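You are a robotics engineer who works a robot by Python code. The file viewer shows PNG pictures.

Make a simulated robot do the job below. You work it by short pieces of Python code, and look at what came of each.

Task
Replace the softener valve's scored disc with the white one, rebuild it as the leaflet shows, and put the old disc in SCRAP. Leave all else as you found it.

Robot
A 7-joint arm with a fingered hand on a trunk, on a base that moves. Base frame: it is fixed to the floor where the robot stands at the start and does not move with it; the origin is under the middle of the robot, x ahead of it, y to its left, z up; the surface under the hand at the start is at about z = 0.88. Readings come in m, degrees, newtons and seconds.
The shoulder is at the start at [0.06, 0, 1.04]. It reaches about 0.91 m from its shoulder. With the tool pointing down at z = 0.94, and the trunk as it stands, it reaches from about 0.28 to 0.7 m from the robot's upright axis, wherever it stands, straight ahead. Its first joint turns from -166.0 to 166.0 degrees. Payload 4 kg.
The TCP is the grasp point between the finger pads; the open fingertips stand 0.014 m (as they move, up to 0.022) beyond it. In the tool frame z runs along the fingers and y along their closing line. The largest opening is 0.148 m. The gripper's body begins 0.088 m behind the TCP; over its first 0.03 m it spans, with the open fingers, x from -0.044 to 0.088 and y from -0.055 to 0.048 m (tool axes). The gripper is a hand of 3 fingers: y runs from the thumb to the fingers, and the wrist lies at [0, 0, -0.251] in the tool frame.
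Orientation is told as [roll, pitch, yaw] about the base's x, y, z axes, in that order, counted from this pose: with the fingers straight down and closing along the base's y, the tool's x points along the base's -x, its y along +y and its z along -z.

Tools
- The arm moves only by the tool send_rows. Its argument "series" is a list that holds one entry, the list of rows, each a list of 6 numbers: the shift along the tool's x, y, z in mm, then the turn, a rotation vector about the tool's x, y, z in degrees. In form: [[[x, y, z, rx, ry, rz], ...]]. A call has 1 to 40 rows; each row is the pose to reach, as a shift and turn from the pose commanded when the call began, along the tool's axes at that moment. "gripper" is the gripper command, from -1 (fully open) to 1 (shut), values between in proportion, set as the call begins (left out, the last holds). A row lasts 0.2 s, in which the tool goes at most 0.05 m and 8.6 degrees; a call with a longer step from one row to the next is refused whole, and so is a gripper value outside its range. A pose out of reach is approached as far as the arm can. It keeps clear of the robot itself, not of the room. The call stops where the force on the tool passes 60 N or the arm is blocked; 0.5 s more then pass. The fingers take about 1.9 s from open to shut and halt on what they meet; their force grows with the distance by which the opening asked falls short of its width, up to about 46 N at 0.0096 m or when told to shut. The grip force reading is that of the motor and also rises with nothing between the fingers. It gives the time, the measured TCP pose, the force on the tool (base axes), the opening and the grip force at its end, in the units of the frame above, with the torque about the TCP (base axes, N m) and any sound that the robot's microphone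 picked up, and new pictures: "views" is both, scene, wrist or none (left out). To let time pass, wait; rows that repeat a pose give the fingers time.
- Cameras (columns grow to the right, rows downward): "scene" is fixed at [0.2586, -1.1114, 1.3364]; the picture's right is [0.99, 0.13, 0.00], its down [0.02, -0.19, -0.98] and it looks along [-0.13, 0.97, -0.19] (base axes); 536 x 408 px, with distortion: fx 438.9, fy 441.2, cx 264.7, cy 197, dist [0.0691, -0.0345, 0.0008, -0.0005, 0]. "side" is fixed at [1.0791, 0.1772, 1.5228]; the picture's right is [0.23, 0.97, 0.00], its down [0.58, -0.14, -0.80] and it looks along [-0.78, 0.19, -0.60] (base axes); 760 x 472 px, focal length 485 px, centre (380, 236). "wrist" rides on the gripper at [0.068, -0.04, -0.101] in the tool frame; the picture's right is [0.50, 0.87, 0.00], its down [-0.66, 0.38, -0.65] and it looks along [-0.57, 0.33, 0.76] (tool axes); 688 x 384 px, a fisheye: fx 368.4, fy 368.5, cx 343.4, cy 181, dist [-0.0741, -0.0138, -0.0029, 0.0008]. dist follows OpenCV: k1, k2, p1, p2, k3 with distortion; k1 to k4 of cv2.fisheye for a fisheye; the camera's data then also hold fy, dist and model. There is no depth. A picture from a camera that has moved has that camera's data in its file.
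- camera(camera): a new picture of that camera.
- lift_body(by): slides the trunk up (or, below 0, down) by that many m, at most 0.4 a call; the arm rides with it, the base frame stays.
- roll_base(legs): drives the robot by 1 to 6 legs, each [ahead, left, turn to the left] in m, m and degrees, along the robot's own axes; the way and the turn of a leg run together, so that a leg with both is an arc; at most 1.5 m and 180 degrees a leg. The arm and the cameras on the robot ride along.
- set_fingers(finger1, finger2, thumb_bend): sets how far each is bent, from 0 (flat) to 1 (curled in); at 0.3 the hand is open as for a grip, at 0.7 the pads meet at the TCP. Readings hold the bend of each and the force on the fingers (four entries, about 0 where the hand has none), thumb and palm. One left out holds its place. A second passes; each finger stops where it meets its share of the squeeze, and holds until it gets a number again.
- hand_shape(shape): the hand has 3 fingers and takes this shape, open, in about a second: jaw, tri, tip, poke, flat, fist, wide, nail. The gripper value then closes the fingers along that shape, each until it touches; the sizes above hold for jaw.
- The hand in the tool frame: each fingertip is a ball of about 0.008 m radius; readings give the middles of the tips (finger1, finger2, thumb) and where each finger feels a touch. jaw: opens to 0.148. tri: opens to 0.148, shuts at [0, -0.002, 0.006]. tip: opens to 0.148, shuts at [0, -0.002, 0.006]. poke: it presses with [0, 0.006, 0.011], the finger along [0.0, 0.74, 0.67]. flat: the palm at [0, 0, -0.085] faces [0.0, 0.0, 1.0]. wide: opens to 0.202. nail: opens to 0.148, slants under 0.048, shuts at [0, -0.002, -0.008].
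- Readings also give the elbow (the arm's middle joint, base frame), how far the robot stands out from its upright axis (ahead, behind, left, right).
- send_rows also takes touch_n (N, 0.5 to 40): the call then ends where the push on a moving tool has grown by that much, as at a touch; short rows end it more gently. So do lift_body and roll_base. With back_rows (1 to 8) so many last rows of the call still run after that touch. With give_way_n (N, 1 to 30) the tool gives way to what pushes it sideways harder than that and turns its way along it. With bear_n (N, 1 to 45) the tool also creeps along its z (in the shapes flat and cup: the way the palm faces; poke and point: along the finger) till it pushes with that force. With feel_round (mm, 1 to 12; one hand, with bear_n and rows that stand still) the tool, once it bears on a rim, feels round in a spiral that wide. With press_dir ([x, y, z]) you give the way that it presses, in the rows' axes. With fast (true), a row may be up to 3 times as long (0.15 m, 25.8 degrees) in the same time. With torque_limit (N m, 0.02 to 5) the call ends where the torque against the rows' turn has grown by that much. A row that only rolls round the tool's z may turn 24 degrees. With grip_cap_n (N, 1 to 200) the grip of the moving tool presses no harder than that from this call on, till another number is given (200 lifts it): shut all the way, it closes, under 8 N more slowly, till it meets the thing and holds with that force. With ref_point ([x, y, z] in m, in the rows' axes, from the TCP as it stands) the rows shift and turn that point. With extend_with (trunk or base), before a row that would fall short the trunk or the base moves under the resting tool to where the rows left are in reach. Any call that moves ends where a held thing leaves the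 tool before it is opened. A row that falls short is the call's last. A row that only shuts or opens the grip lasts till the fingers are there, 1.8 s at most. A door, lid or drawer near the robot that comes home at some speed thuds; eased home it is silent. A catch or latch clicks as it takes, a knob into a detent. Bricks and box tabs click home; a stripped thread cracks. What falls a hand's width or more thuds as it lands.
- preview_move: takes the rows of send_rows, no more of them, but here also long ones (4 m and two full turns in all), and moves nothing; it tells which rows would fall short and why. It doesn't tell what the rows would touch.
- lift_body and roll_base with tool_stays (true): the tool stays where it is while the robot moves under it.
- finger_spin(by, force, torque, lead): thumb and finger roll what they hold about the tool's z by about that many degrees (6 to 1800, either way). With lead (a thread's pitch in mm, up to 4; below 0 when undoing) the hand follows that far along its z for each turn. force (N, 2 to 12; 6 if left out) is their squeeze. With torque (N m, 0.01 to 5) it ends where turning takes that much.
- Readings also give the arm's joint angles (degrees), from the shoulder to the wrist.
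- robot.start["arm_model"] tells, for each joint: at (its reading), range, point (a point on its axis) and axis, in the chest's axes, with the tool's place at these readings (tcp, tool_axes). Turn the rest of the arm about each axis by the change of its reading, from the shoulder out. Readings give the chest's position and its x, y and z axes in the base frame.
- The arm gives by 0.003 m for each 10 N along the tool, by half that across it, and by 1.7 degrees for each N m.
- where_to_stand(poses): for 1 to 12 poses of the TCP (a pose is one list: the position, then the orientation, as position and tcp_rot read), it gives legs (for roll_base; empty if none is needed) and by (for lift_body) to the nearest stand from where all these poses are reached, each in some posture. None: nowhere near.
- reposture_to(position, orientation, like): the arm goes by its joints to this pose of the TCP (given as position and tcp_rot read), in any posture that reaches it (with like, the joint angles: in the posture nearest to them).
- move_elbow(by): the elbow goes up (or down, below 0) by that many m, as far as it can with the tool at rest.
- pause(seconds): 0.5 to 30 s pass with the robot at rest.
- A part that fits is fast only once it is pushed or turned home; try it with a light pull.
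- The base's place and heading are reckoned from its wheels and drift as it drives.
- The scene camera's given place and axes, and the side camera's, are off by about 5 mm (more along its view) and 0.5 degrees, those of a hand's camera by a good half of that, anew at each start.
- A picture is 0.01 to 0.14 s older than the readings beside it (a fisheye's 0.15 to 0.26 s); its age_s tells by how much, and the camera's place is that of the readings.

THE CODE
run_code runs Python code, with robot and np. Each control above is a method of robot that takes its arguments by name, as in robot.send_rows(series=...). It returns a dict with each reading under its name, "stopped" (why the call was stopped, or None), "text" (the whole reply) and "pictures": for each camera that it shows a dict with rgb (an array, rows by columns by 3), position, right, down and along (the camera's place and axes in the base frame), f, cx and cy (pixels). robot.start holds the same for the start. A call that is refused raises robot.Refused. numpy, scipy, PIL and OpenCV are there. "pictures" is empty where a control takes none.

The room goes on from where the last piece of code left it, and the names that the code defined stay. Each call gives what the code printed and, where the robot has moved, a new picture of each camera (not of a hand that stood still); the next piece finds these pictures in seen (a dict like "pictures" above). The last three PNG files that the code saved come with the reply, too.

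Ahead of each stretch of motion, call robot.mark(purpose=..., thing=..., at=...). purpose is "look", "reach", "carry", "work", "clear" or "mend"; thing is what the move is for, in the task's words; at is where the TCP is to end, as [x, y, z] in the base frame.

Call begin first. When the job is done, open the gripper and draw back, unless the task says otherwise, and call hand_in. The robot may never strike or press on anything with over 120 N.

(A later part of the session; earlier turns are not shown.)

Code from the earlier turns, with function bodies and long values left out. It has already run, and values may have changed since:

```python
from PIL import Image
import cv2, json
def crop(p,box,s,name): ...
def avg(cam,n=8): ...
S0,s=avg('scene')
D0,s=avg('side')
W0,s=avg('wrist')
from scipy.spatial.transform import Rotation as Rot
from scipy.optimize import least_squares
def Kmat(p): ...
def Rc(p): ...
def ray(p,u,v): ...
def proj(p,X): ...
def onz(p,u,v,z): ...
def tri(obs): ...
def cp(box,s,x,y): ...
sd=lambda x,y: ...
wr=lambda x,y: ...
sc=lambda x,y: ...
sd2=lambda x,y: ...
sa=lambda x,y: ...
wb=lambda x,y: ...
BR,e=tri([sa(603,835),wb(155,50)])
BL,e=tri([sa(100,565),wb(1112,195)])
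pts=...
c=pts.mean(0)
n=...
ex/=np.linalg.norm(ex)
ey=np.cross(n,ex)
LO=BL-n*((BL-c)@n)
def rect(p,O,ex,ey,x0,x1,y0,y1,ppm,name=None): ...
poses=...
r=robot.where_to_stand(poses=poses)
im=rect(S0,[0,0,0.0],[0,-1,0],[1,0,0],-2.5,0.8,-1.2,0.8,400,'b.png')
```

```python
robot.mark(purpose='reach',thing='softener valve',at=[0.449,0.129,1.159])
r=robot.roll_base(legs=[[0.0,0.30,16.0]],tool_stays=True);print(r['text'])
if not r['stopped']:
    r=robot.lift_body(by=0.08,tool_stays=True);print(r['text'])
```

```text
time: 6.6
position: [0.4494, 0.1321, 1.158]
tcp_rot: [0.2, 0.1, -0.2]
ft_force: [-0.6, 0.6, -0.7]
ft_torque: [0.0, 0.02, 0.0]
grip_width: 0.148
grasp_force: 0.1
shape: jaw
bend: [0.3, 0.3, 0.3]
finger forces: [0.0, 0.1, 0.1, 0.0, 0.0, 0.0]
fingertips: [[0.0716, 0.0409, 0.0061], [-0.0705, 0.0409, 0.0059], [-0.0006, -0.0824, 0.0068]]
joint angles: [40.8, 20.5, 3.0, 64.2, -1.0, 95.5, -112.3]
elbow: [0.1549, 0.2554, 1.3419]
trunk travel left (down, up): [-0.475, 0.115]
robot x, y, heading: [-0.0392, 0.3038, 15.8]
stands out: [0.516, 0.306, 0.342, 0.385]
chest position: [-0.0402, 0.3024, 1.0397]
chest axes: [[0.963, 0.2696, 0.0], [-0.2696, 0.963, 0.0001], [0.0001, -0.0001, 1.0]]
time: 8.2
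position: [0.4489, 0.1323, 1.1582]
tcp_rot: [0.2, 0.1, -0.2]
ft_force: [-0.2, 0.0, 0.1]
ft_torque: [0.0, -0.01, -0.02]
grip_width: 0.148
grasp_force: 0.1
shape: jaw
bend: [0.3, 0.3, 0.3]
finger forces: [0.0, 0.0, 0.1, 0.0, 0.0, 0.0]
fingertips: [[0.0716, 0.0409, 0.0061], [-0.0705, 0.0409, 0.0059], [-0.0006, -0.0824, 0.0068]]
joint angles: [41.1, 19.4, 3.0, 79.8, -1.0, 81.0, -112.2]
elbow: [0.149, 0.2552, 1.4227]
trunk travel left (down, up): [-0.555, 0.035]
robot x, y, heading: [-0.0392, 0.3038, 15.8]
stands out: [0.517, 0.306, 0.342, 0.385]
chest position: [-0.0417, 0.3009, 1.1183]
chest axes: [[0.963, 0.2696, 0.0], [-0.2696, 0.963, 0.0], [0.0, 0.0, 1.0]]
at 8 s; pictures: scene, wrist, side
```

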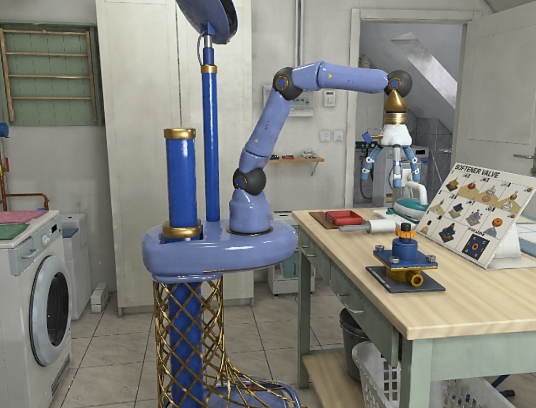

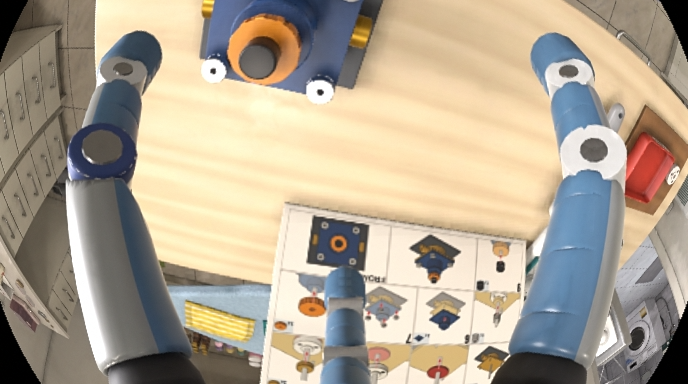

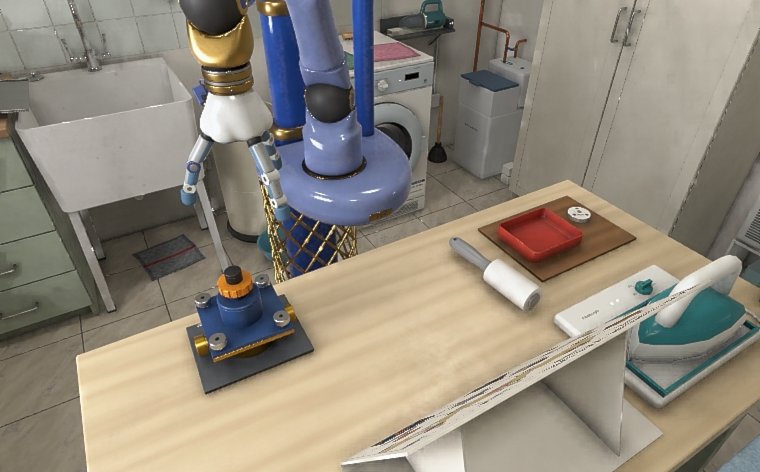

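```python
R0=np.diag([-1.,1,-1])
def Rof(rot): return Rot.from_euler('xyz',rot,degrees=True).as_matrix()@R0
ST={'r':r}
LOG=[]
def upd(r):
    if 'position' in r: ST['r']=r
    return r
def pos(): return np.array(ST['r']['position'],float)
def rot(): return np.array(ST['r']['tcp_rot'],float)
def gval(w): return float(np.clip(1-2*w/0.148,-1,1))
def brief(r,extra=True):
    s='t=%.1f pos=%s rot=%s F=%s T=%s w=%s gf=%s ff=%s j7=%s stopped=%s'%(r['time'],list(r['position']),list(r['tcp_rot']),list(r['ft_force']),list(r['ft_torque']),r['grip_width'],r['grasp_force'],list(r['finger forces']),r['joint angles'][6],r['stopped'])
    print(s.replace('np.float64',''))
    known=('time','position','tcp_rot','ft_force','ft_torque','grip_width','grasp_force','shape','bend','finger forces','fingertips','joint angles','elbow','trunk travel','robot x','stands out','chest')
    for l in r['text'].split('\n'):
        if l.strip() and not l.startswith(known): print('   |',l)
def torows(PP,RR,p0=None,Rr=None):
    p0=pos() if p0 is None else p0; Rr=Rof(rot()) if Rr is None else Rr
    return [[*(Rr.T@(np.array(p)-p0)*1000).round(3).tolist(),*Rot.from_matrix(Rr.T@R).as_rotvec(degrees=True).round(3).tolist()] for p,R in zip(PP,RR)]
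def path(wps,rad=0.03):
    # polyline with rounded corners -> dense points
    W=[np.array(w,float) for w in wps]; out=[W[0]]
    for i in range(1,len(W)-1):
        a,b,c=W[i-1],W[i],W[i+1]; la,lc=np.linalg.norm(b-a),np.linalg.norm(c-b)
        if la<1e-6 or lc<1e-6: continue
        rr=rad[i-1] if hasattr(rad,'__len__') else rad
        ra=min(rr,la*(0.5 if i>1 else 1)); rc=min(rr,lc*(0.5 if i<len(W)-2 else 1))
        s=b+(a-b)/la*ra; e=b+(c-b)/lc*rc
        for t in np.linspace(0,1,15): out.append((1-t)**2*s+2*t*(1-t)*b+t*t*e)
    out.append(W[-1]); return np.array(out)
def plan(wps,yaw=None,v=0.16,rad=0.03,rp=(0,0),turn=(0,1),nmin=2,dyaw=None):
    p0=pos(); r0=rot(); D=path([p0]+list(wps),rad)
    s=np.r_[0,np.cumsum(np.linalg.norm(np.diff(D,axis=0),axis=1))]; L=s[-1]
    if dyaw is None:
        y1=r0[2] if yaw is None else yaw
        dyaw=(y1-r0[2]+180)%360-180
    for n in range(nmin,41):
        t=np.arange(0,n+1)/n
        a=0.25; # trapezoid-like ease
        f=np.where(t<a,t*t/(2*a*(1-a)),np.where(t>1-a,1-(1-t)**2/(2*a*(1-a)),(t-a/2)/(1-a)))
        g=np.clip((f-turn[0])/(turn[1]-turn[0]),0,1)
        if np.diff(f).max()*L<=v*0.2 and np.diff(g).max()*np.linalg.norm([dyaw,rp[0]-r0[0],rp[1]-r0[1]])<=8.3: break
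    PP=[[np.interp(x*L,s,D[:,k]) for k in range(3)] for x in f[1:]] if L>1e-6 else [p0]*n
    RR=[Rof([r0[0]+(rp[0]-r0[0])*x,r0[1]+(rp[1]-r0[1])*x,r0[2]+dyaw*x]) for x in g[1:]]
    return torows(PP,RR)
def send(rows,**k):
    r=upd(robot.send_rows(series=[rows],**k)); brief(r); return r
def go(wps,yaw=None,v=0.16,rad=0.03,rp=(0,0),turn=(0,1),w=None,dyaw=None,nmin=2,**k):
    rows=plan(wps,yaw,v,rad,rp,turn,nmin,dyaw)
    if w is not None: k['gripper']=gval(w)
    return send(rows,**k)
SN={}
def snap(name,n=6,fixed=True):
    W,_=avg('wrist',n); d={'W':W,'pos':pos(),'rot':rot(),'tips':np.array(ST['r']['fingertips'])}
    if fixed: d['D'],_=avg('side',3); d['S'],_=avg('scene',3)
    SN[name]=d; return d
s1=snap('s1')
SN['s0']={'W':W0,'pos':np.array(robot.start['position']),'rot':np.array(robot.start['tcp_rot'])}
for nm,(u,v),z in [('cap',(258,61.5),1.041),('nutFR',(213,70.5),0.9655),('nutFL',(320,91.5),0.9655)]: print(nm,onz(s1['W'],u,v,z))
robot.mark(purpose='reach',thing='black cap',at=[0.485,0.088,1.075])
r=upd(robot.hand_shape(shape='tip'));print(r['text'])
r=go([[0.485,0.088,1.075]],yaw=-81,w=0.06)
print(r['text'])
s2=snap('s2')
crop(s2['W'],(170,30,520,330),3.5,'a.png')
```

```text
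cap [0.48460317 0.08828544 1.041     ]
nutFR [0.54614362 0.05157849 0.9655    ]
nutFL [0.52108093 0.14895859 0.9655    ]
time: 9.1
position: [0.4489, 0.1331, 1.1596]
tcp_rot: [0.2, 0.1, -0.2]
ft_force: [-0.6, -0.7, -0.1]
ft_torque: [0.01, -0.04, -0.01]
grip_width: 0.148
grasp_force: 0.1
shape: tip
bend: [0.3, 0.3, 0.3]
finger forces: [0.0, 0.1, 0.0, 0.0, 0.0, 0.0]
fingertips: [[0.0716, 0.0409, 0.0061], [-0.0705, 0.0409, 0.0059], [-0.0006, -0.0824, 0.0068]]
joint angles: [41.1, 19.3, 3.0, 79.7, -1.0, 81.1, -112.2]
elbow: [0.147, 0.2582, 1.4255]
trunk travel left (down, up): [-0.555, 0.035]
robot x, y, heading: [-0.0392, 0.3038, 15.8]
stands out: [0.516, 0.306, 0.342, 0.385]
chest position: [-0.04, 0.3015, 1.1177]
chest axes: [[0.963, 0.2696, 0.0], [-0.2696, 0.963, 0.0], [0.0, 0.0, 1.0]]
t=12.0 pos=[0.4839, 0.0866, 1.0741] rot=[-0.1, 0.0, -81.2] F=[0.9, 0.7, 0.6] T=[0.0, -0.02, -0.03] w=0.0596 gf=0.1 ff=[0.0, 0.0, 0.0, 0.0, 0.2, 0.1] j7=-39.1 stopped=None
   | joints allow a turn about the tool's z of: [240.0, -150.0]
time: 12.0
position: [0.4839, 0.0866, 1.0741]
tcp_rot: [-0.1, 0.0, -81.2]
ft_force: [0.9, 0.7, 0.6]
ft_torque: [0.0, -0.02, -0.03]
grip_width: 0.0596
grasp_force: 0.1
shape: tip
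bend: [0.54, 0.54, 0.54]
finger forces: [0.0, 0.0, 0.0, 0.0, 0.2, 0.1]
fingertips: [[0.0324, 0.0188, 0.0061], [-0.0334, 0.0191, 0.0063], [0.0004, -0.0379, 0.0059]]
joint angles: [34.3, 31.1, -11.4, 77.0, 6.0, 72.6, -39.1]
elbow: [0.2068, 0.2433, 1.3909]
joints allow a turn about the tool's z of: [240.0, -150.0]
trunk travel left (down, up): [-0.555, 0.035]
robot x, y, heading: [-0.0392, 0.3038, 15.8]
stands out: [0.503, 0.306, 0.342, 0.42]
chest position: [-0.0399, 0.3014, 1.1177]
chest axes: [[0.963, 0.2696, -0.0002], [-0.2696, 0.963, 0.0002], [0.0002, -0.0001, 1.0]]
at 12 s; pictures: scene, wrist, side, a.png
```

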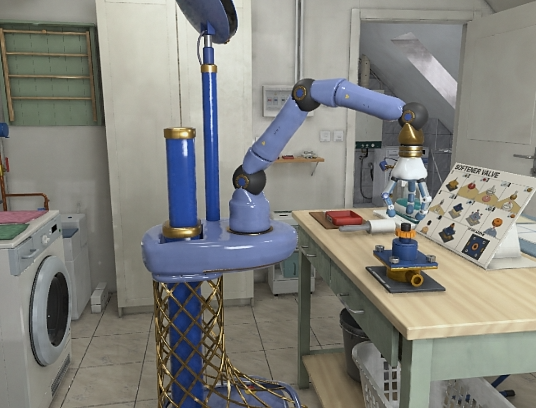

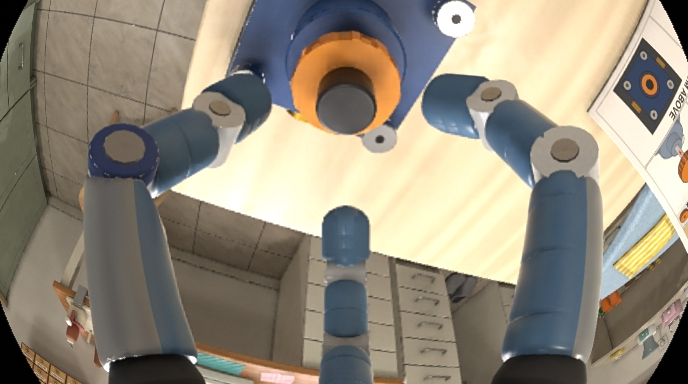

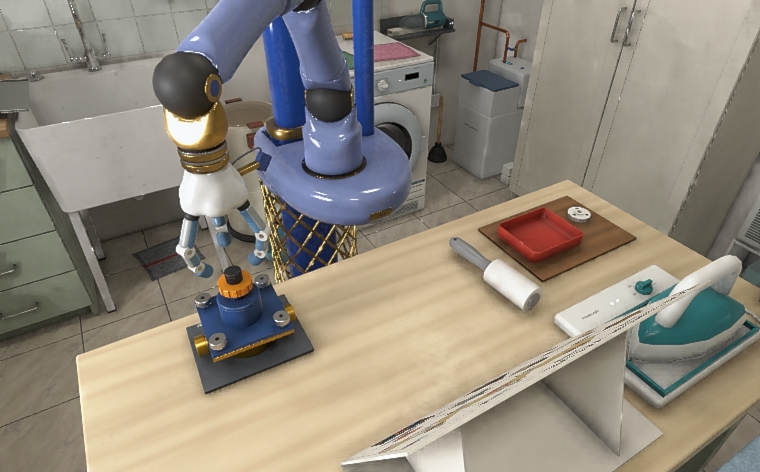

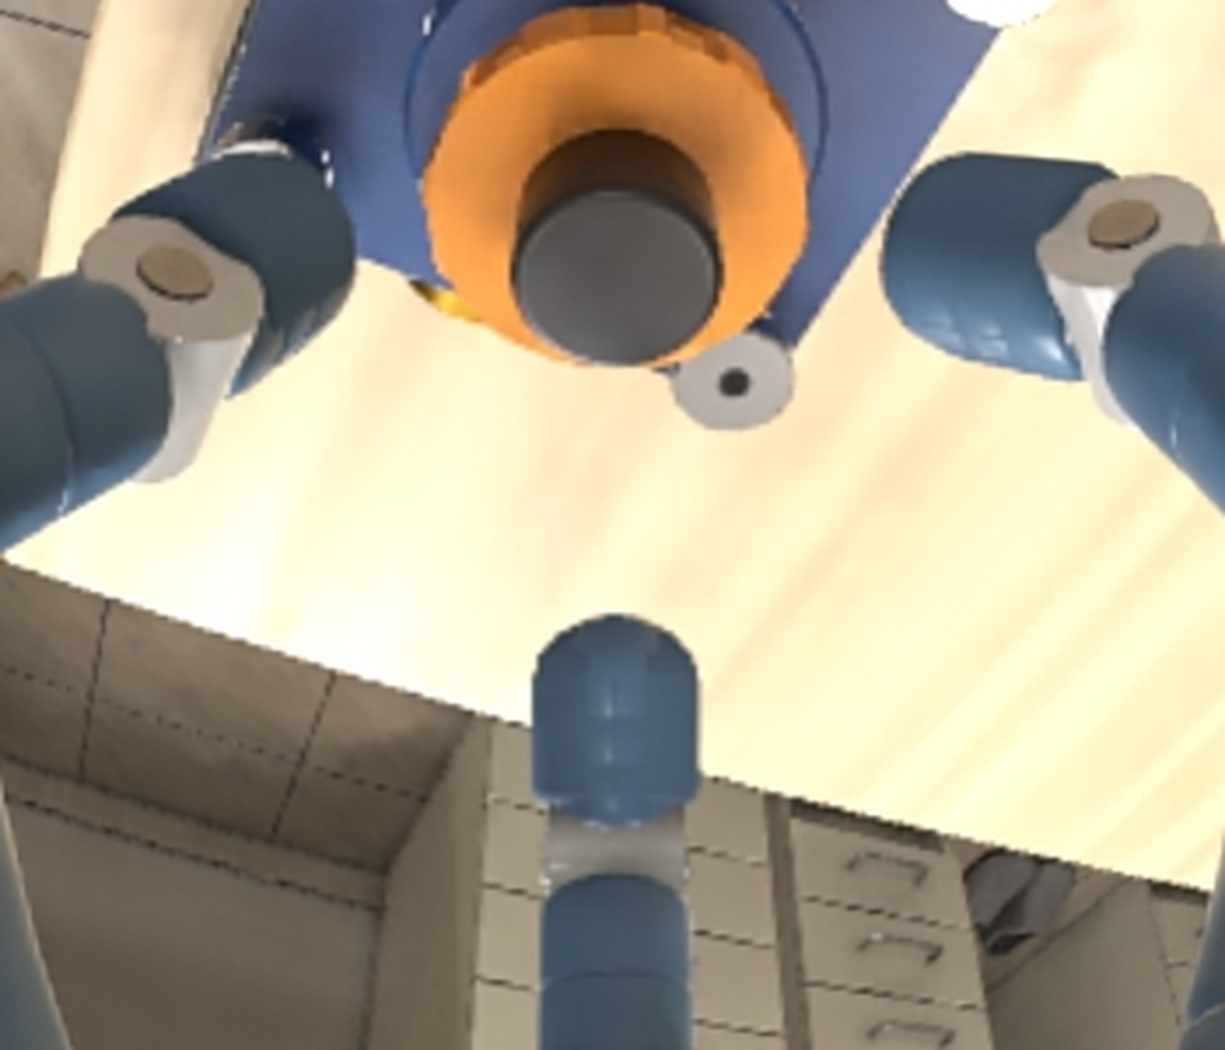

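```python
def circ(c,r,n=72,a0=0,a1=360):
    t=np.radians(np.linspace(a0,a1,n)); return np.array(c)+np.stack([r*np.cos(t),r*np.sin(t),0*t],1)
def ball(p,c,r):
    d=np.array(c)-p['position']; L=np.linalg.norm(d); d/=L; a=np.cross(d,[0.3,0.2,1]);a/=np.linalg.norm(a);b=np.cross(d,a)
    t=np.linspace(0,2*np.pi,60); rr=r*np.sqrt(1-(r/L)**2)
    return np.array(c)-d*r*r/L+rr*(np.outer(np.cos(t),a)+np.outer(np.sin(t),b))
def over(p,box,s,curves,name,cols=None):
    im=np.array(Image.fromarray(p['rgb']).crop(box).resize((int((box[2]-box[0])*s),int((box[3]-box[1])*s)),Image.BICUBIC))
    for i,C in enumerate(curves):
        uv=(proj(p,C)+0.5-[box[0],box[1]])*s-0.5
        col=(cols[i] if cols else [(255,0,0),(0,255,0),(255,0,255),(0,255,255),(255,255,0)][i%5])
        if len(uv)==1: cv2.drawMarker(im,tuple(int(x) for x in uv[0].round()),col,cv2.MARKER_CROSS,12,1)
        else:
            for q in uv: cv2.circle(im,(int(round(q[0]*16)),int(round(q[1]*16))),14,col,-1,cv2.LINE_AA,4)
    if name: Image.fromarray(im).save(name)
    return im
def tipsw(s): return s['pos']+s['tips']@Rof(s['rot']).T
def blob(p,u,v,R=5,dark=True):
    g=p['rgb'].astype(float).mean(2); 
    for it in range(3):
        u0,v0=int(round(u)),int(round(v)); ys,xs=np.mgrid[v0-R-1:v0+R+2,u0-R-1:u0+R+2]
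        P_=g[np.clip(ys,0,g.shape[0]-1),np.clip(xs,0,g.shape[1]-1)]; m=np.hypot(xs-u,ys-v)<=R
        bg=np.percentile(P_[m],65); w=np.clip(bg-P_-0.1*(bg-P_[m].min()),0,None)*m
        u,v=(w*xs).sum()/w.sum(),(w*ys).sum()/w.sum()
    return u,v
W=s2['W']; print(W['position'],Rof(s2['rot']).T@(W['position']-s2['pos']))
a=blob(W,379.5,139,7);b=blob(W,456,19,7)
a1=blob(s1['W'],213,70.5);b1=blob(s1['W'],320,91.5)
print(a,b,a1,b1)
print(tri([(W,*a),(s1['W'],*a1)]),tri([(W,*b),(s1['W'],*b1)]))
print(tri([(W,*cp((170,30),3.5,617,277)),(s1['W'],258,61.5)]))
over(W,(200,0,490,260),4.5,[ball(W,t,0.008) for t in tipsw(s2)]+[circ([0.485,0.088,1.041],0.0115)],'a.png')
crop(s2['D'],(160,200,330,400),5,'b.png'); crop(s2['S'],(360,170,460,300),8,'c.png')
```

```text
[0.4376 0.1491 1.176 ] [ 0.06884752 -0.03637115 -0.10183668]
(np.float64(379.338446131771), np.float64(139.03922336482125)) (np.float64(455.80148237108307), np.float64(18.718338834782422)) (np.float64(212.74640610961364), np.float64(70.65056903264451)) (np.float64(319.83265914025463), np.float64(91.84898305457541))
(array([0.5487, 0.0508, 0.9611]), [[0.1, 0.1], [0.1, -0.1]]) (array([0.5251, 0.1501, 0.9589]), [[-0.4, -0.7], [-0.4, 0.4]])
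(array([0.4873, 0.0881, 1.0361]), [[-0.5, -0.8], [-0.4, 0.5]])
at 12 s; pictures: a.png, b.png, c.png
```

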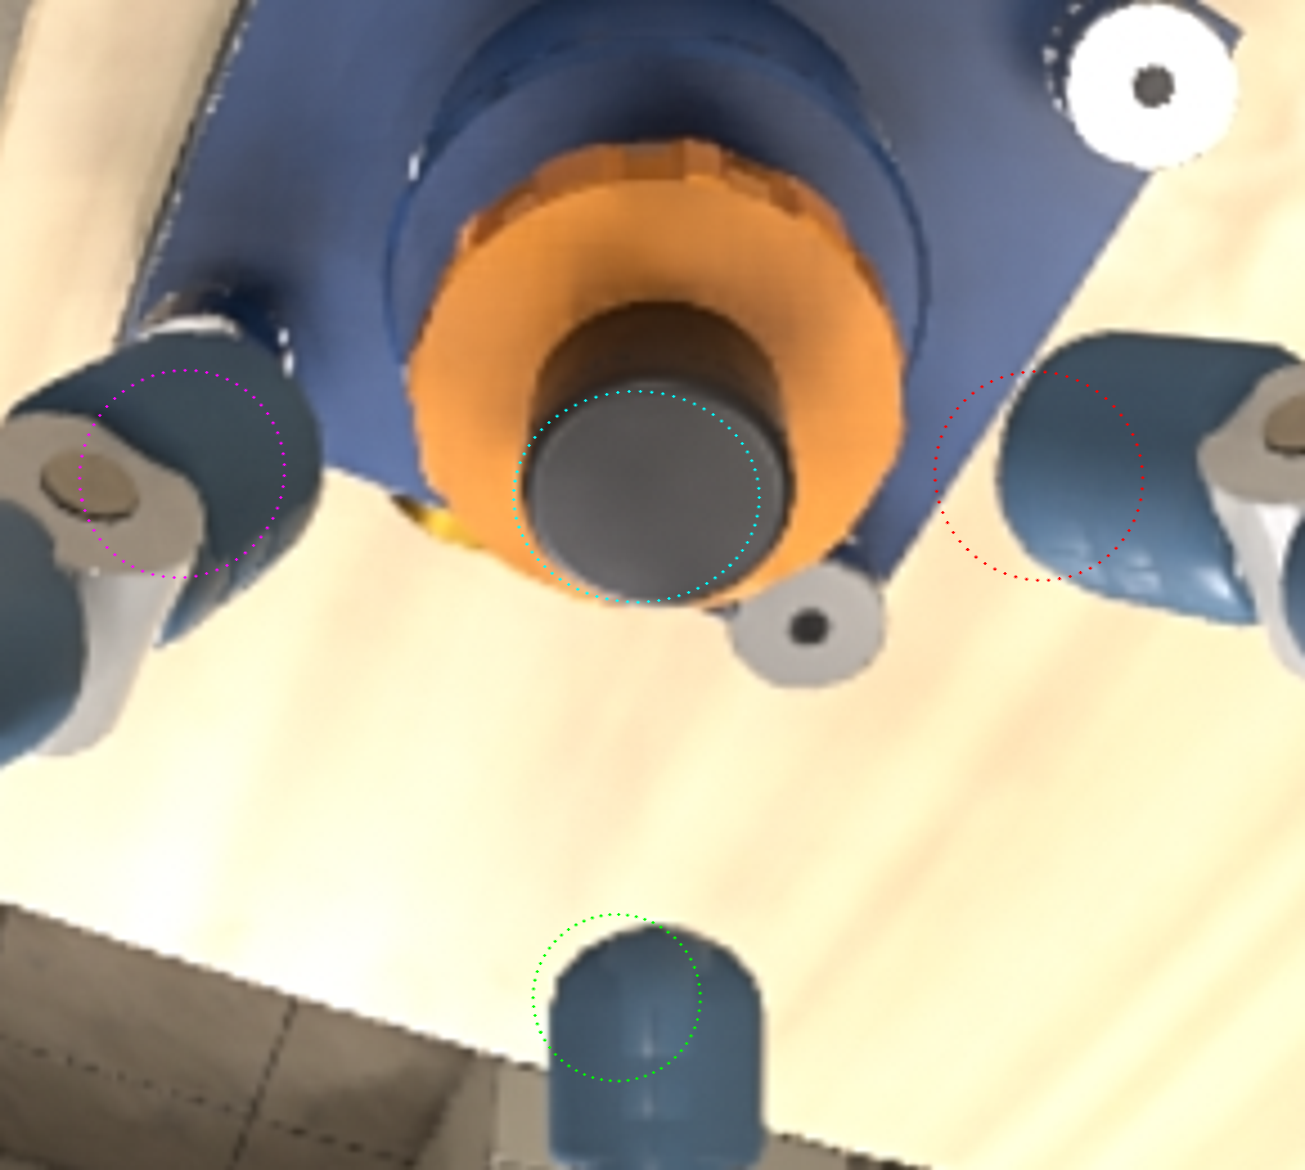

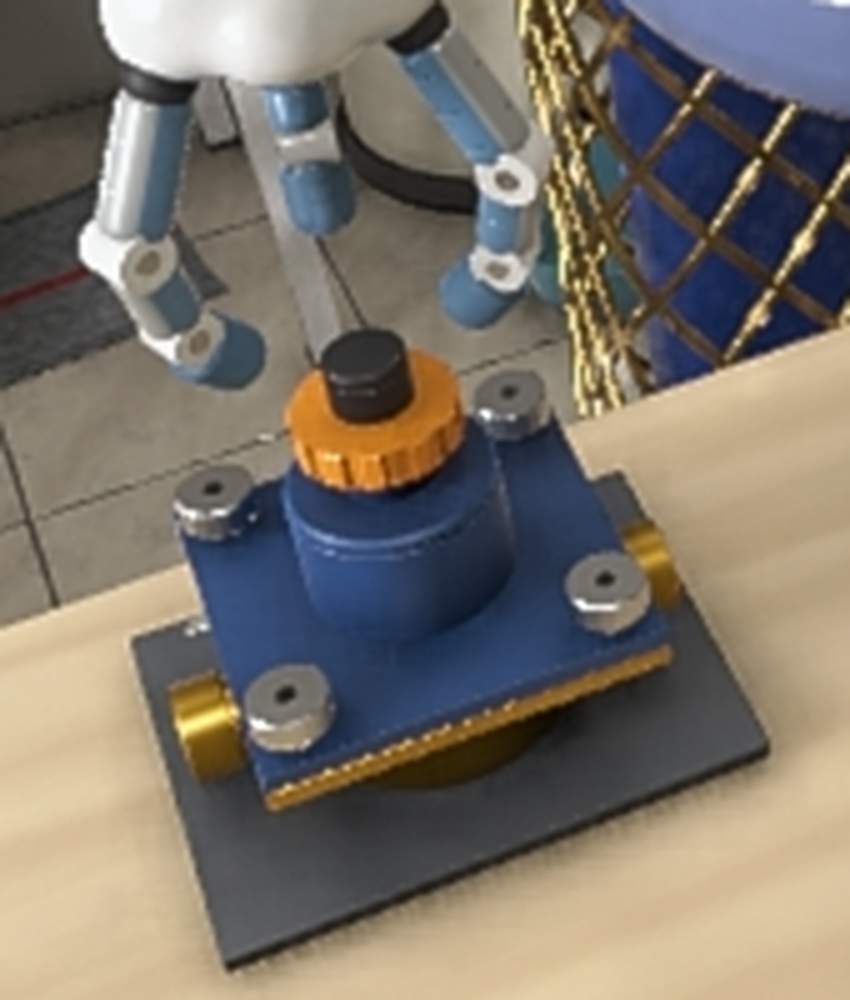

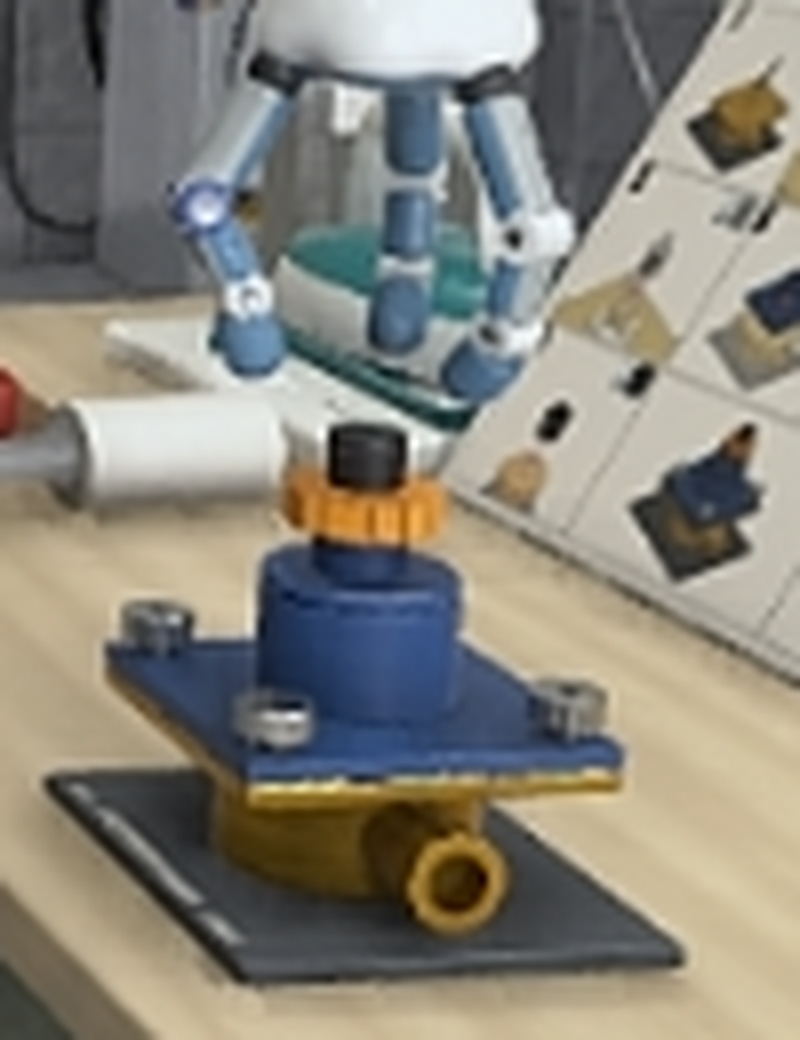

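```python
r_=robot.camera(camera='wrist'); print(r_.keys()); print(r_['text']); print({k:v for k,v in r_['pictures']['wrist'].items() if k!='rgb'})
for k in ['s0','s1','s2']:
    s=SN[k]; R=Rof(s['rot']); print(k,R.T@(s['W']['position']-s['pos']), (Rc(s['W'])@R).round(4).tolist())
print({k:v for k,v in r['pictures'].items() if 0}, r['pictures'].keys())
```

```text
dict_keys(['stopped', 'text', 'taken', 'pictures'])
taken
{'position': array([0.4376, 0.1491, 1.176 ]), 'right': array([ 0.78  ,  0.6259, -0.0017]), 'down': array([ 0.4749, -0.59  ,  0.653 ]), 'along': array([ 0.4077, -0.5101, -0.7574]), 'f': 368.4, 'cx': 343.4, 'cy': 181.0, 'fy': 368.5, 'dist': array([-0.0741, -0.0138, -0.0029,  0.0008]), 'model': 'fisheye', 'age_s': 0.193}
s0 [ 0.06680731 -0.04019324 -0.10131356] [[0.5014, 0.8651, -0.0007], [-0.6533, 0.3781, -0.656], [-0.5672, 0.3294, 0.7548]]
s1 [ 0.06673946 -0.03937705 -0.10192175] [[0.4997, 0.8662, 0.0017], [-0.6558, 0.3797, -0.6525], [-0.5659, 0.3249, 0.7578]]
s2 [ 0.06884752 -0.03637115 -0.10183668] [[0.4992, 0.8666, 0.0002], [-0.6557, 0.3779, -0.6537], [-0.5665, 0.3262, 0.7568]]
{} dict_keys([])
at 12 s; pictures: none, as the robot has not moved
```

```python
r=upd(robot.pause(seconds=0.5));print(r['text'])
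print(robot.camera(camera='wrist')['pictures']['wrist']['position'], seen['wrist']['position'])
```

```text
time: 12.5
position: [0.4837, 0.0866, 1.0743]
tcp_rot: [0.0, -0.1, -81.1]
ft_force: [0.5, -0.6, -0.3]
mean force: [-0.07, -0.18, -0.15]
ft_torque: [0.02, 0.02, -0.02]
grip_width: 0.0596
grasp_force: 0.0
shape: tip
bend: [0.54, 0.54, 0.54]
finger forces: [0.0, 0.0, 0.1, 0.0, 0.0, 0.0]
fingertips: [[0.0324, 0.0188, 0.0061], [-0.0334, 0.0191, 0.0063], [0.0004, -0.0379, 0.0059]]
joint angles: [34.3, 31.0, -11.4, 77.1, 6.0, 72.5, -39.2]
elbow: [0.2068, 0.2433, 1.3909]
trunk travel left (down, up): [-0.555, 0.035]
robot x, y, heading: [-0.0392, 0.3038, 15.8]
stands out: [0.503, 0.306, 0.342, 0.419]
chest position: [-0.04, 0.3015, 1.1177]
chest axes: [[0.963, 0.2696, 0.0], [-0.2696, 0.963, 0.0], [0.0001, 0.0, 1.0]]
[0.4375 0.149  1.1756] [0.4376 0.1491 1.176 ]
at 13 s; pictures: scene, wrist, side
```

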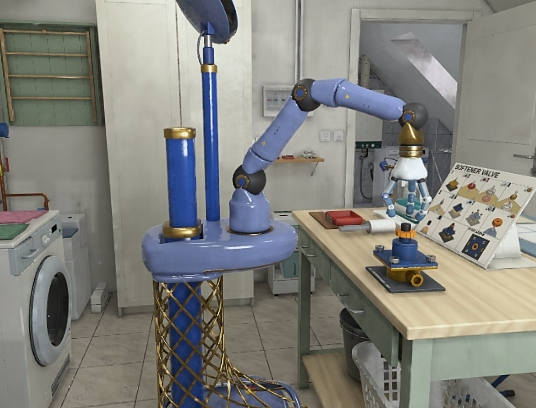

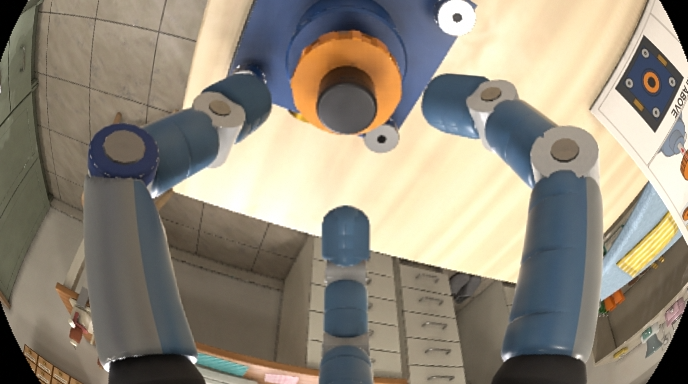

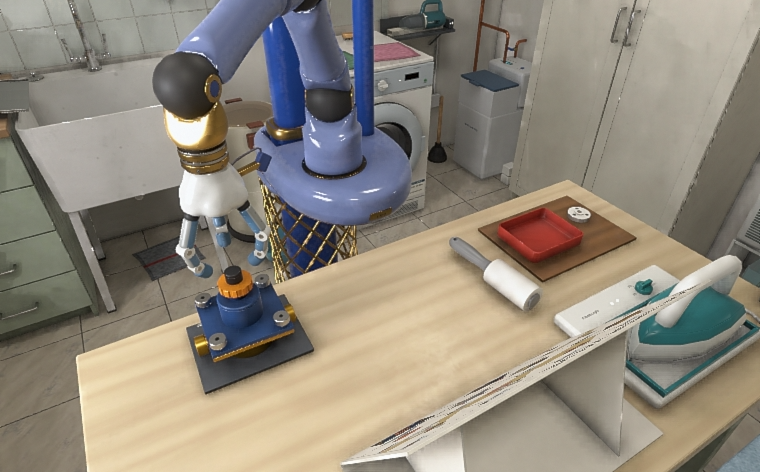

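```python
s2=snap('s2')
RCT=np.array([[0.5,0.8660,0.0],[-0.6552,0.3783,-0.6539],[-0.5663,0.3270,0.7566]])
U,_,Vt=np.linalg.svd(RCT); RCT=U@Vt
PCT=np.array([0.068,-0.0393,-0.101])
def toolcam(W):
    p=dict(W); p['position']=PCT.copy(); p['right'],p['down'],p['along']=RCT; return p
Wt=toolcam(s2['W'])
ax=np.array([[0,0,z] for z in np.arange(0,0.06,0.01)])
over(Wt,(200,0,490,260),4.5,[ball(Wt,t,0.008) for t in s2['tips']]+[circ([0,0,0.035],0.0125),ax],'a.png')
W=s2['W']
a=blob(W,381,139,7);b=blob(W,457.5,17,7)
print(a,b)
print(tri([(W,*a),(s1['W'],*a1)]),tri([(W,*b),(s1['W'],*b1)]))
Wt0=toolcam(W0)
over(Wt0,(0,0,688,384),2,[ball(Wt0,t,0.008) for t in np.array(robot.start['fingertips'])],'b.png');
```

```text
(np.float64(381.16112572859896), np.float64(138.85816869743377)) (np.float64(456.83258318079027), np.float64(17.186159865044328))
(array([0.5512, 0.0502, 0.9575]), [[-0.2, -0.3], [-0.2, 0.3]]) (array([0.5269, 0.1511, 0.9543]), [[-0.1, -0.2], [-0.1, 0.1]])
at 13 s; pictures: a.png, b.png
```

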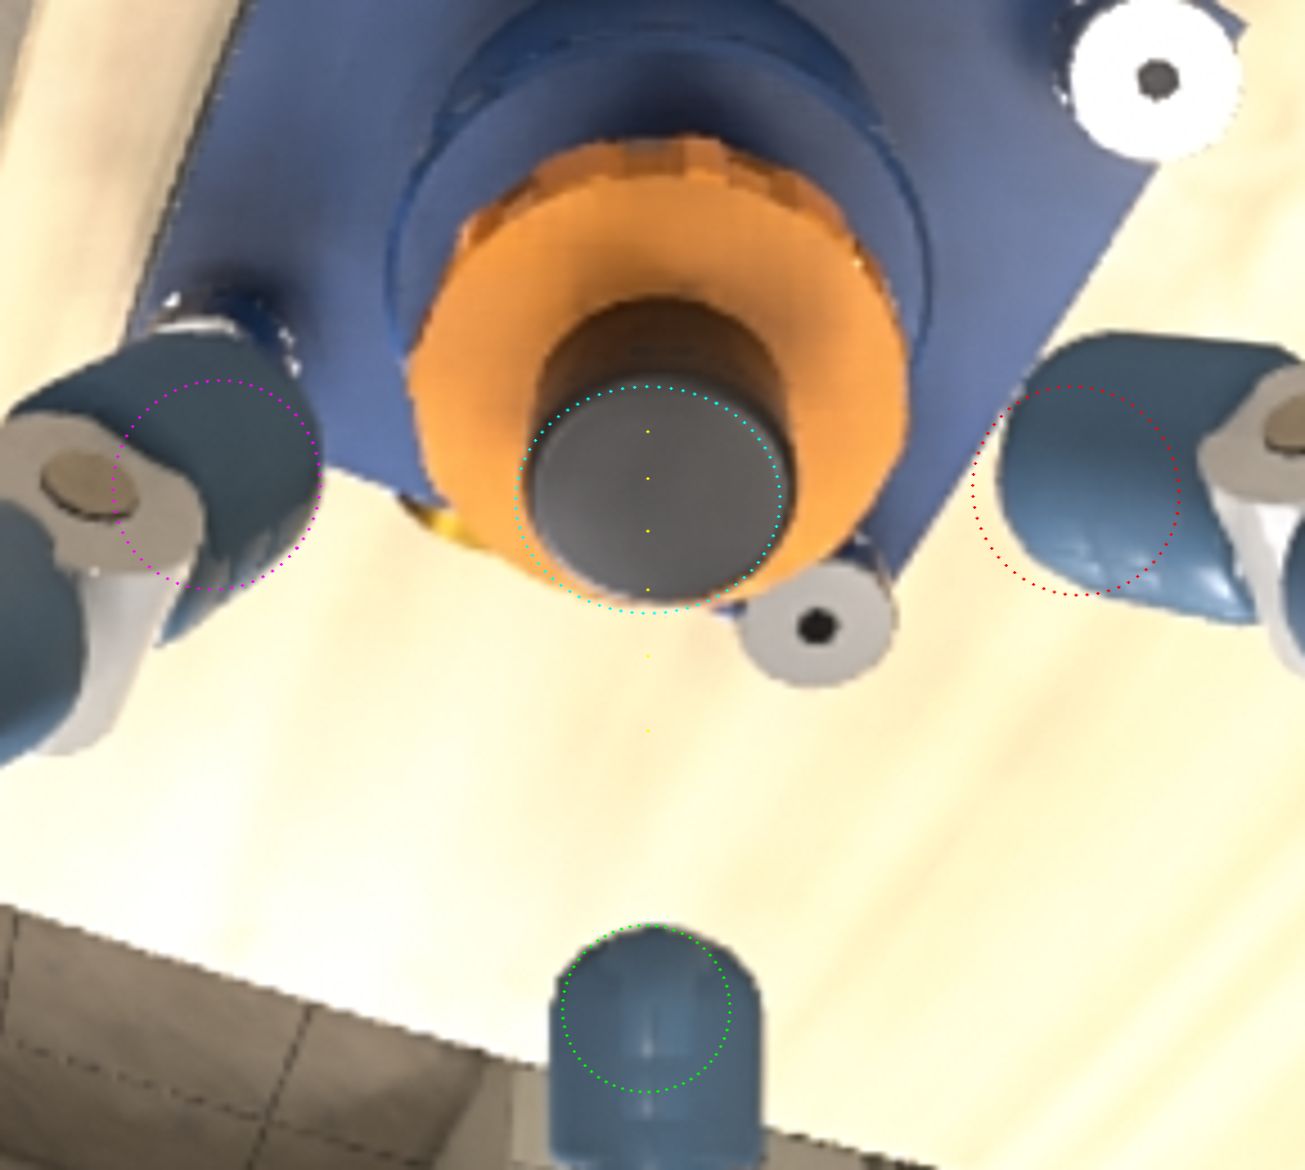

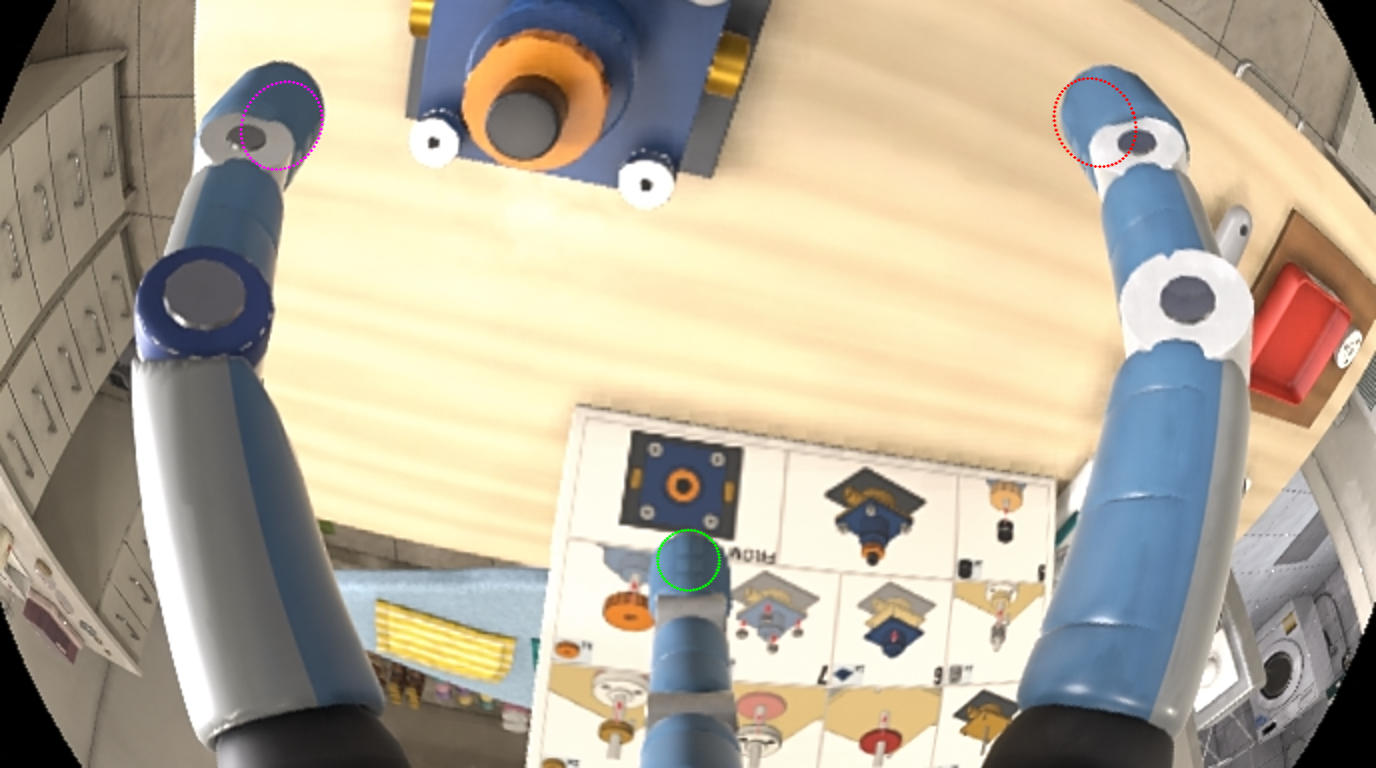

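```python
HE={'p':PCT.copy(),'R':RCT.copy()}
def wcam(s,p=None,R=None):
    c=dict(s['W']); R=Rof(s['rot']) if R is None else R; p=s['pos'] if p is None else p
    c['position']=p+R@HE['p']; c['right'],c['down'],c['along']=HE['R']@R.T; return c
OBS=[] # (snap or 'D'/'S', landmark, u, v, sigma)
def ob(k,l,uv,sg=0.4): OBS.append((k,l,uv[0],uv[1],sg))
ob('s0','FR',blob(W0,216.5,71));ob('s0','FL',blob(W0,322.5,92));ob('s0','cap',wr(485,376)[1:],0.6)
ob('s1','FR',a1);ob('s1','FL',b1);ob('s1','cap',(258,61.7),0.8)
ob('s2','FR',a);ob('s2','FL',b);ob('s2','cap',cp((200,0),4.5,662,489),0.8)
for l,xy in [('FR',(284,534)),('FL',(666,396)),('NR',(196,287)),('NL',(549,171))]: ob('D',l,blob(D0,*sd(*xy)[1:],3),0.25)
ob('D','cap',sd(376,126)[1:],0.4)
for l,xy in [('FR',(1050,528)),('NR',(755,540)),('NL',(637,449)),('cap',(848,270))]: ob('S',l,sc(*xy)[1:],0.4)
for l,d_,w_,s_ in [('bFR',(213,853),(138,352),(1163,790)),('bFL',(862,593),(1055,532),None),('bNR',(98,466),None,(725,812)),('bNL',(686,268),None,(527,620))]:
    ob('D',l,sd(*d_)[1:],0.6)
    if w_: ob('s0',l,wr(*w_)[1:],0.7)
    if s_: ob('S',l,sc(*s_)[1:],0.6)
for l,(a_,b_) in enumerate([((603,835),(155,50)),((100,565),(1112,195)),((526,678),(366,211)),((681,502),(258,465)),((503,250),(762,718)),((206,508),(1010,302)),((793,330),(232,703))]):
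    ob('S','L%d'%l,sa(*a_)[1:],0.5); ob('s0','L%d'%l,wb(*b_)[1:],0.7)
LM={}
def mvcam(c,d):
    c=dict(c); c['position']=np.array(c['position'])+d[:3]; R=Rc(c)@Rot.from_rotvec(d[3:]).as_matrix().T; c['right'],c['down'],c['along']=R; return c
CAM={}
EXTRA=[]
def BA(verbose=True):
    sn=sorted({o[0] for o in OBS}-{'D','S'}); lm=sorted({o[1] for o in OBS})
    for l in lm:
        if l not in LM:
            O=[({'D':D0,'S':S0}[o[0]] if o[0] in 'DS' else wcam(SN[o[0]]),o[2],o[3]) for o in OBS if o[1]==l]; LM[l]=tri(O)[0]
    x0=np.r_[np.zeros(18+6*len(sn)),np.array([LM[l] for l in lm]).ravel()]
    by={k:[o for o in OBS if o[0]==k] for k in sn+['D','S']}
    def unpack(x):
        hp=PCT+x[:3]; hR=RCT@Rot.from_rotvec(x[3:6]).as_matrix().T
        C={'D':mvcam(D0,x[6:12]),'S':mvcam(S0,x[12:18])}; T={}
        for i,k in enumerate(sn):
            d=x[18+6*i:24+6*i]; s=SN[k]; R=Rot.from_rotvec(d[3:]).as_matrix()@Rof(s['rot']); p=s['pos']+d[:3]
            c=dict(s['W']); c['position']=p+R@hp; c['right'],c['down'],c['along']=hR@R.T; C[k]=c; T[k]=(p,R)
        L=dict(zip(lm,x[18+6*len(sn):].reshape(-1,3))); return hp,hR,C,T,L
    def f(x):
        hp,hR,C,T,L=unpack(x); e=[x[:3]/0.0015,x[3:6]/0.004,x[6:9]/0.005,x[9:12]/0.007,x[12:15]/0.005,x[15:18]/0.007]
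        for i,k in enumerate(sn):
            d=x[18+6*i:24+6*i]; s=SN[k]; m=2 if k=='s0' else 1
            e+= [d[:3]/(0.001*m),d[3:]/(0.0012*m),(T[k][0]+T[k][1]@PCT-s['W']['position'])/(0.0015*m)]
        for k,O in by.items():
            if O: e.append(((proj(C[k],[L[o[1]] for o in O])-[o[2:4] for o in O])/np.array([[o[4]] for o in O])).ravel())
        # symmetry plane of the hand seen at u=345.4
        ct={'position':hp,'right':hR[0],'down':hR[1],'along':hR[2],**{k:W0[k] for k in ('f','fy','cx','cy','dist','model')}}
        e.append([(proj(ct,[-0.0329,0.019,0.0])[0,0]-345.4)/0.4])
        for fn in EXTRA: e.append(np.atleast_1d(fn(L,ct)))
        return np.concatenate(e)
    s=least_squares(f,x0,x_scale=0.001,loss='soft_l1',f_scale=2)
    hp,hR,C,T,L=unpack(s.x); HE['p'],HE['R']=hp,hR; CAM.update(C); LM.update(L)
    for k in sn: SN[k]['T']=T[k]
    if verbose:
        print('cost',s.cost,len(s.fun),'HE',(s.x[:3]*1e3).round(2),np.degrees(s.x[3:6]).round(2))
        for i,k in enumerate(sn): print(k,(s.x[18+6*i:21+6*i]*1e3).round(1),np.degrees(s.x[21+6*i:24+6*i]).round(2))
        for l in lm:
            if l[0]!='L': print(l,L[l].round(4))
def sq(L,ct):
    q=[L[k] for k in ('FR','FL','NL','NR')]; c=np.mean(q,0); rot90=np.array([[0,-1,0],[1,0,0],[0,0,1]])
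    return np.r_[np.concatenate([(rot90@(q[i]-c)-(q[(i+1)%4]-c))/0.0003 for i in range(3)]),(c-L['cap'])[:2]/0.0004]
EXTRA.append(sq)
BA()
print(np.linalg.norm(LM['FR']-LM['FL']))
c=CAM['s2']; cz=LM['cap']; C0=cz[:2]
cur=[circ(cz,0.0125),circ(cz-[0,0,0.018],0.0125),circ(cz-[0,0,0.018],0.026),circ(cz-[0,0,0.032],0.026),circ(cz-[0,0,0.044],0.033),circ([*C0,0.955],0.033),circ(LM['FL'],0.0125),circ(LM['FR'],0.0125)]
over(c,(230,0,490,170),5,cur,'a.png'); over(CAM['D'],(180,255,310,375),9,cur,'b.png');over(CAM['S'],(365,210,450,295),12,cur,'c.png');
```

```text
cost 9.19341218527579 139 HE [-1.1  -0.4   0.28] [ 0.02  0.08 -0.04]
s0 [0.1 1.5 0.5] [ 0.03 -0.02 -0.07]
s1 [ 0.1 -0.2  0. ] [0.   0.02 0.01]
s2 [1.3 0.1 0.2] [-0.    0.01  0.01]
FL [0.5207 0.1491 0.9649]
FR [0.5457 0.052  0.9648]
NL [0.4235 0.1239 0.9648]
NR [0.4487 0.0268 0.9648]
bFL [0.5336 0.1931 0.8889]
bFR [0.5789 0.021  0.8894]
bNL [0.3907 0.1558 0.8884]
bNR [ 0.4357 -0.0171  0.8899]
cap [0.4845 0.0881 1.0402]
0.10025686089164593
at 13 s; pictures: a.png, b.png, c.png
```

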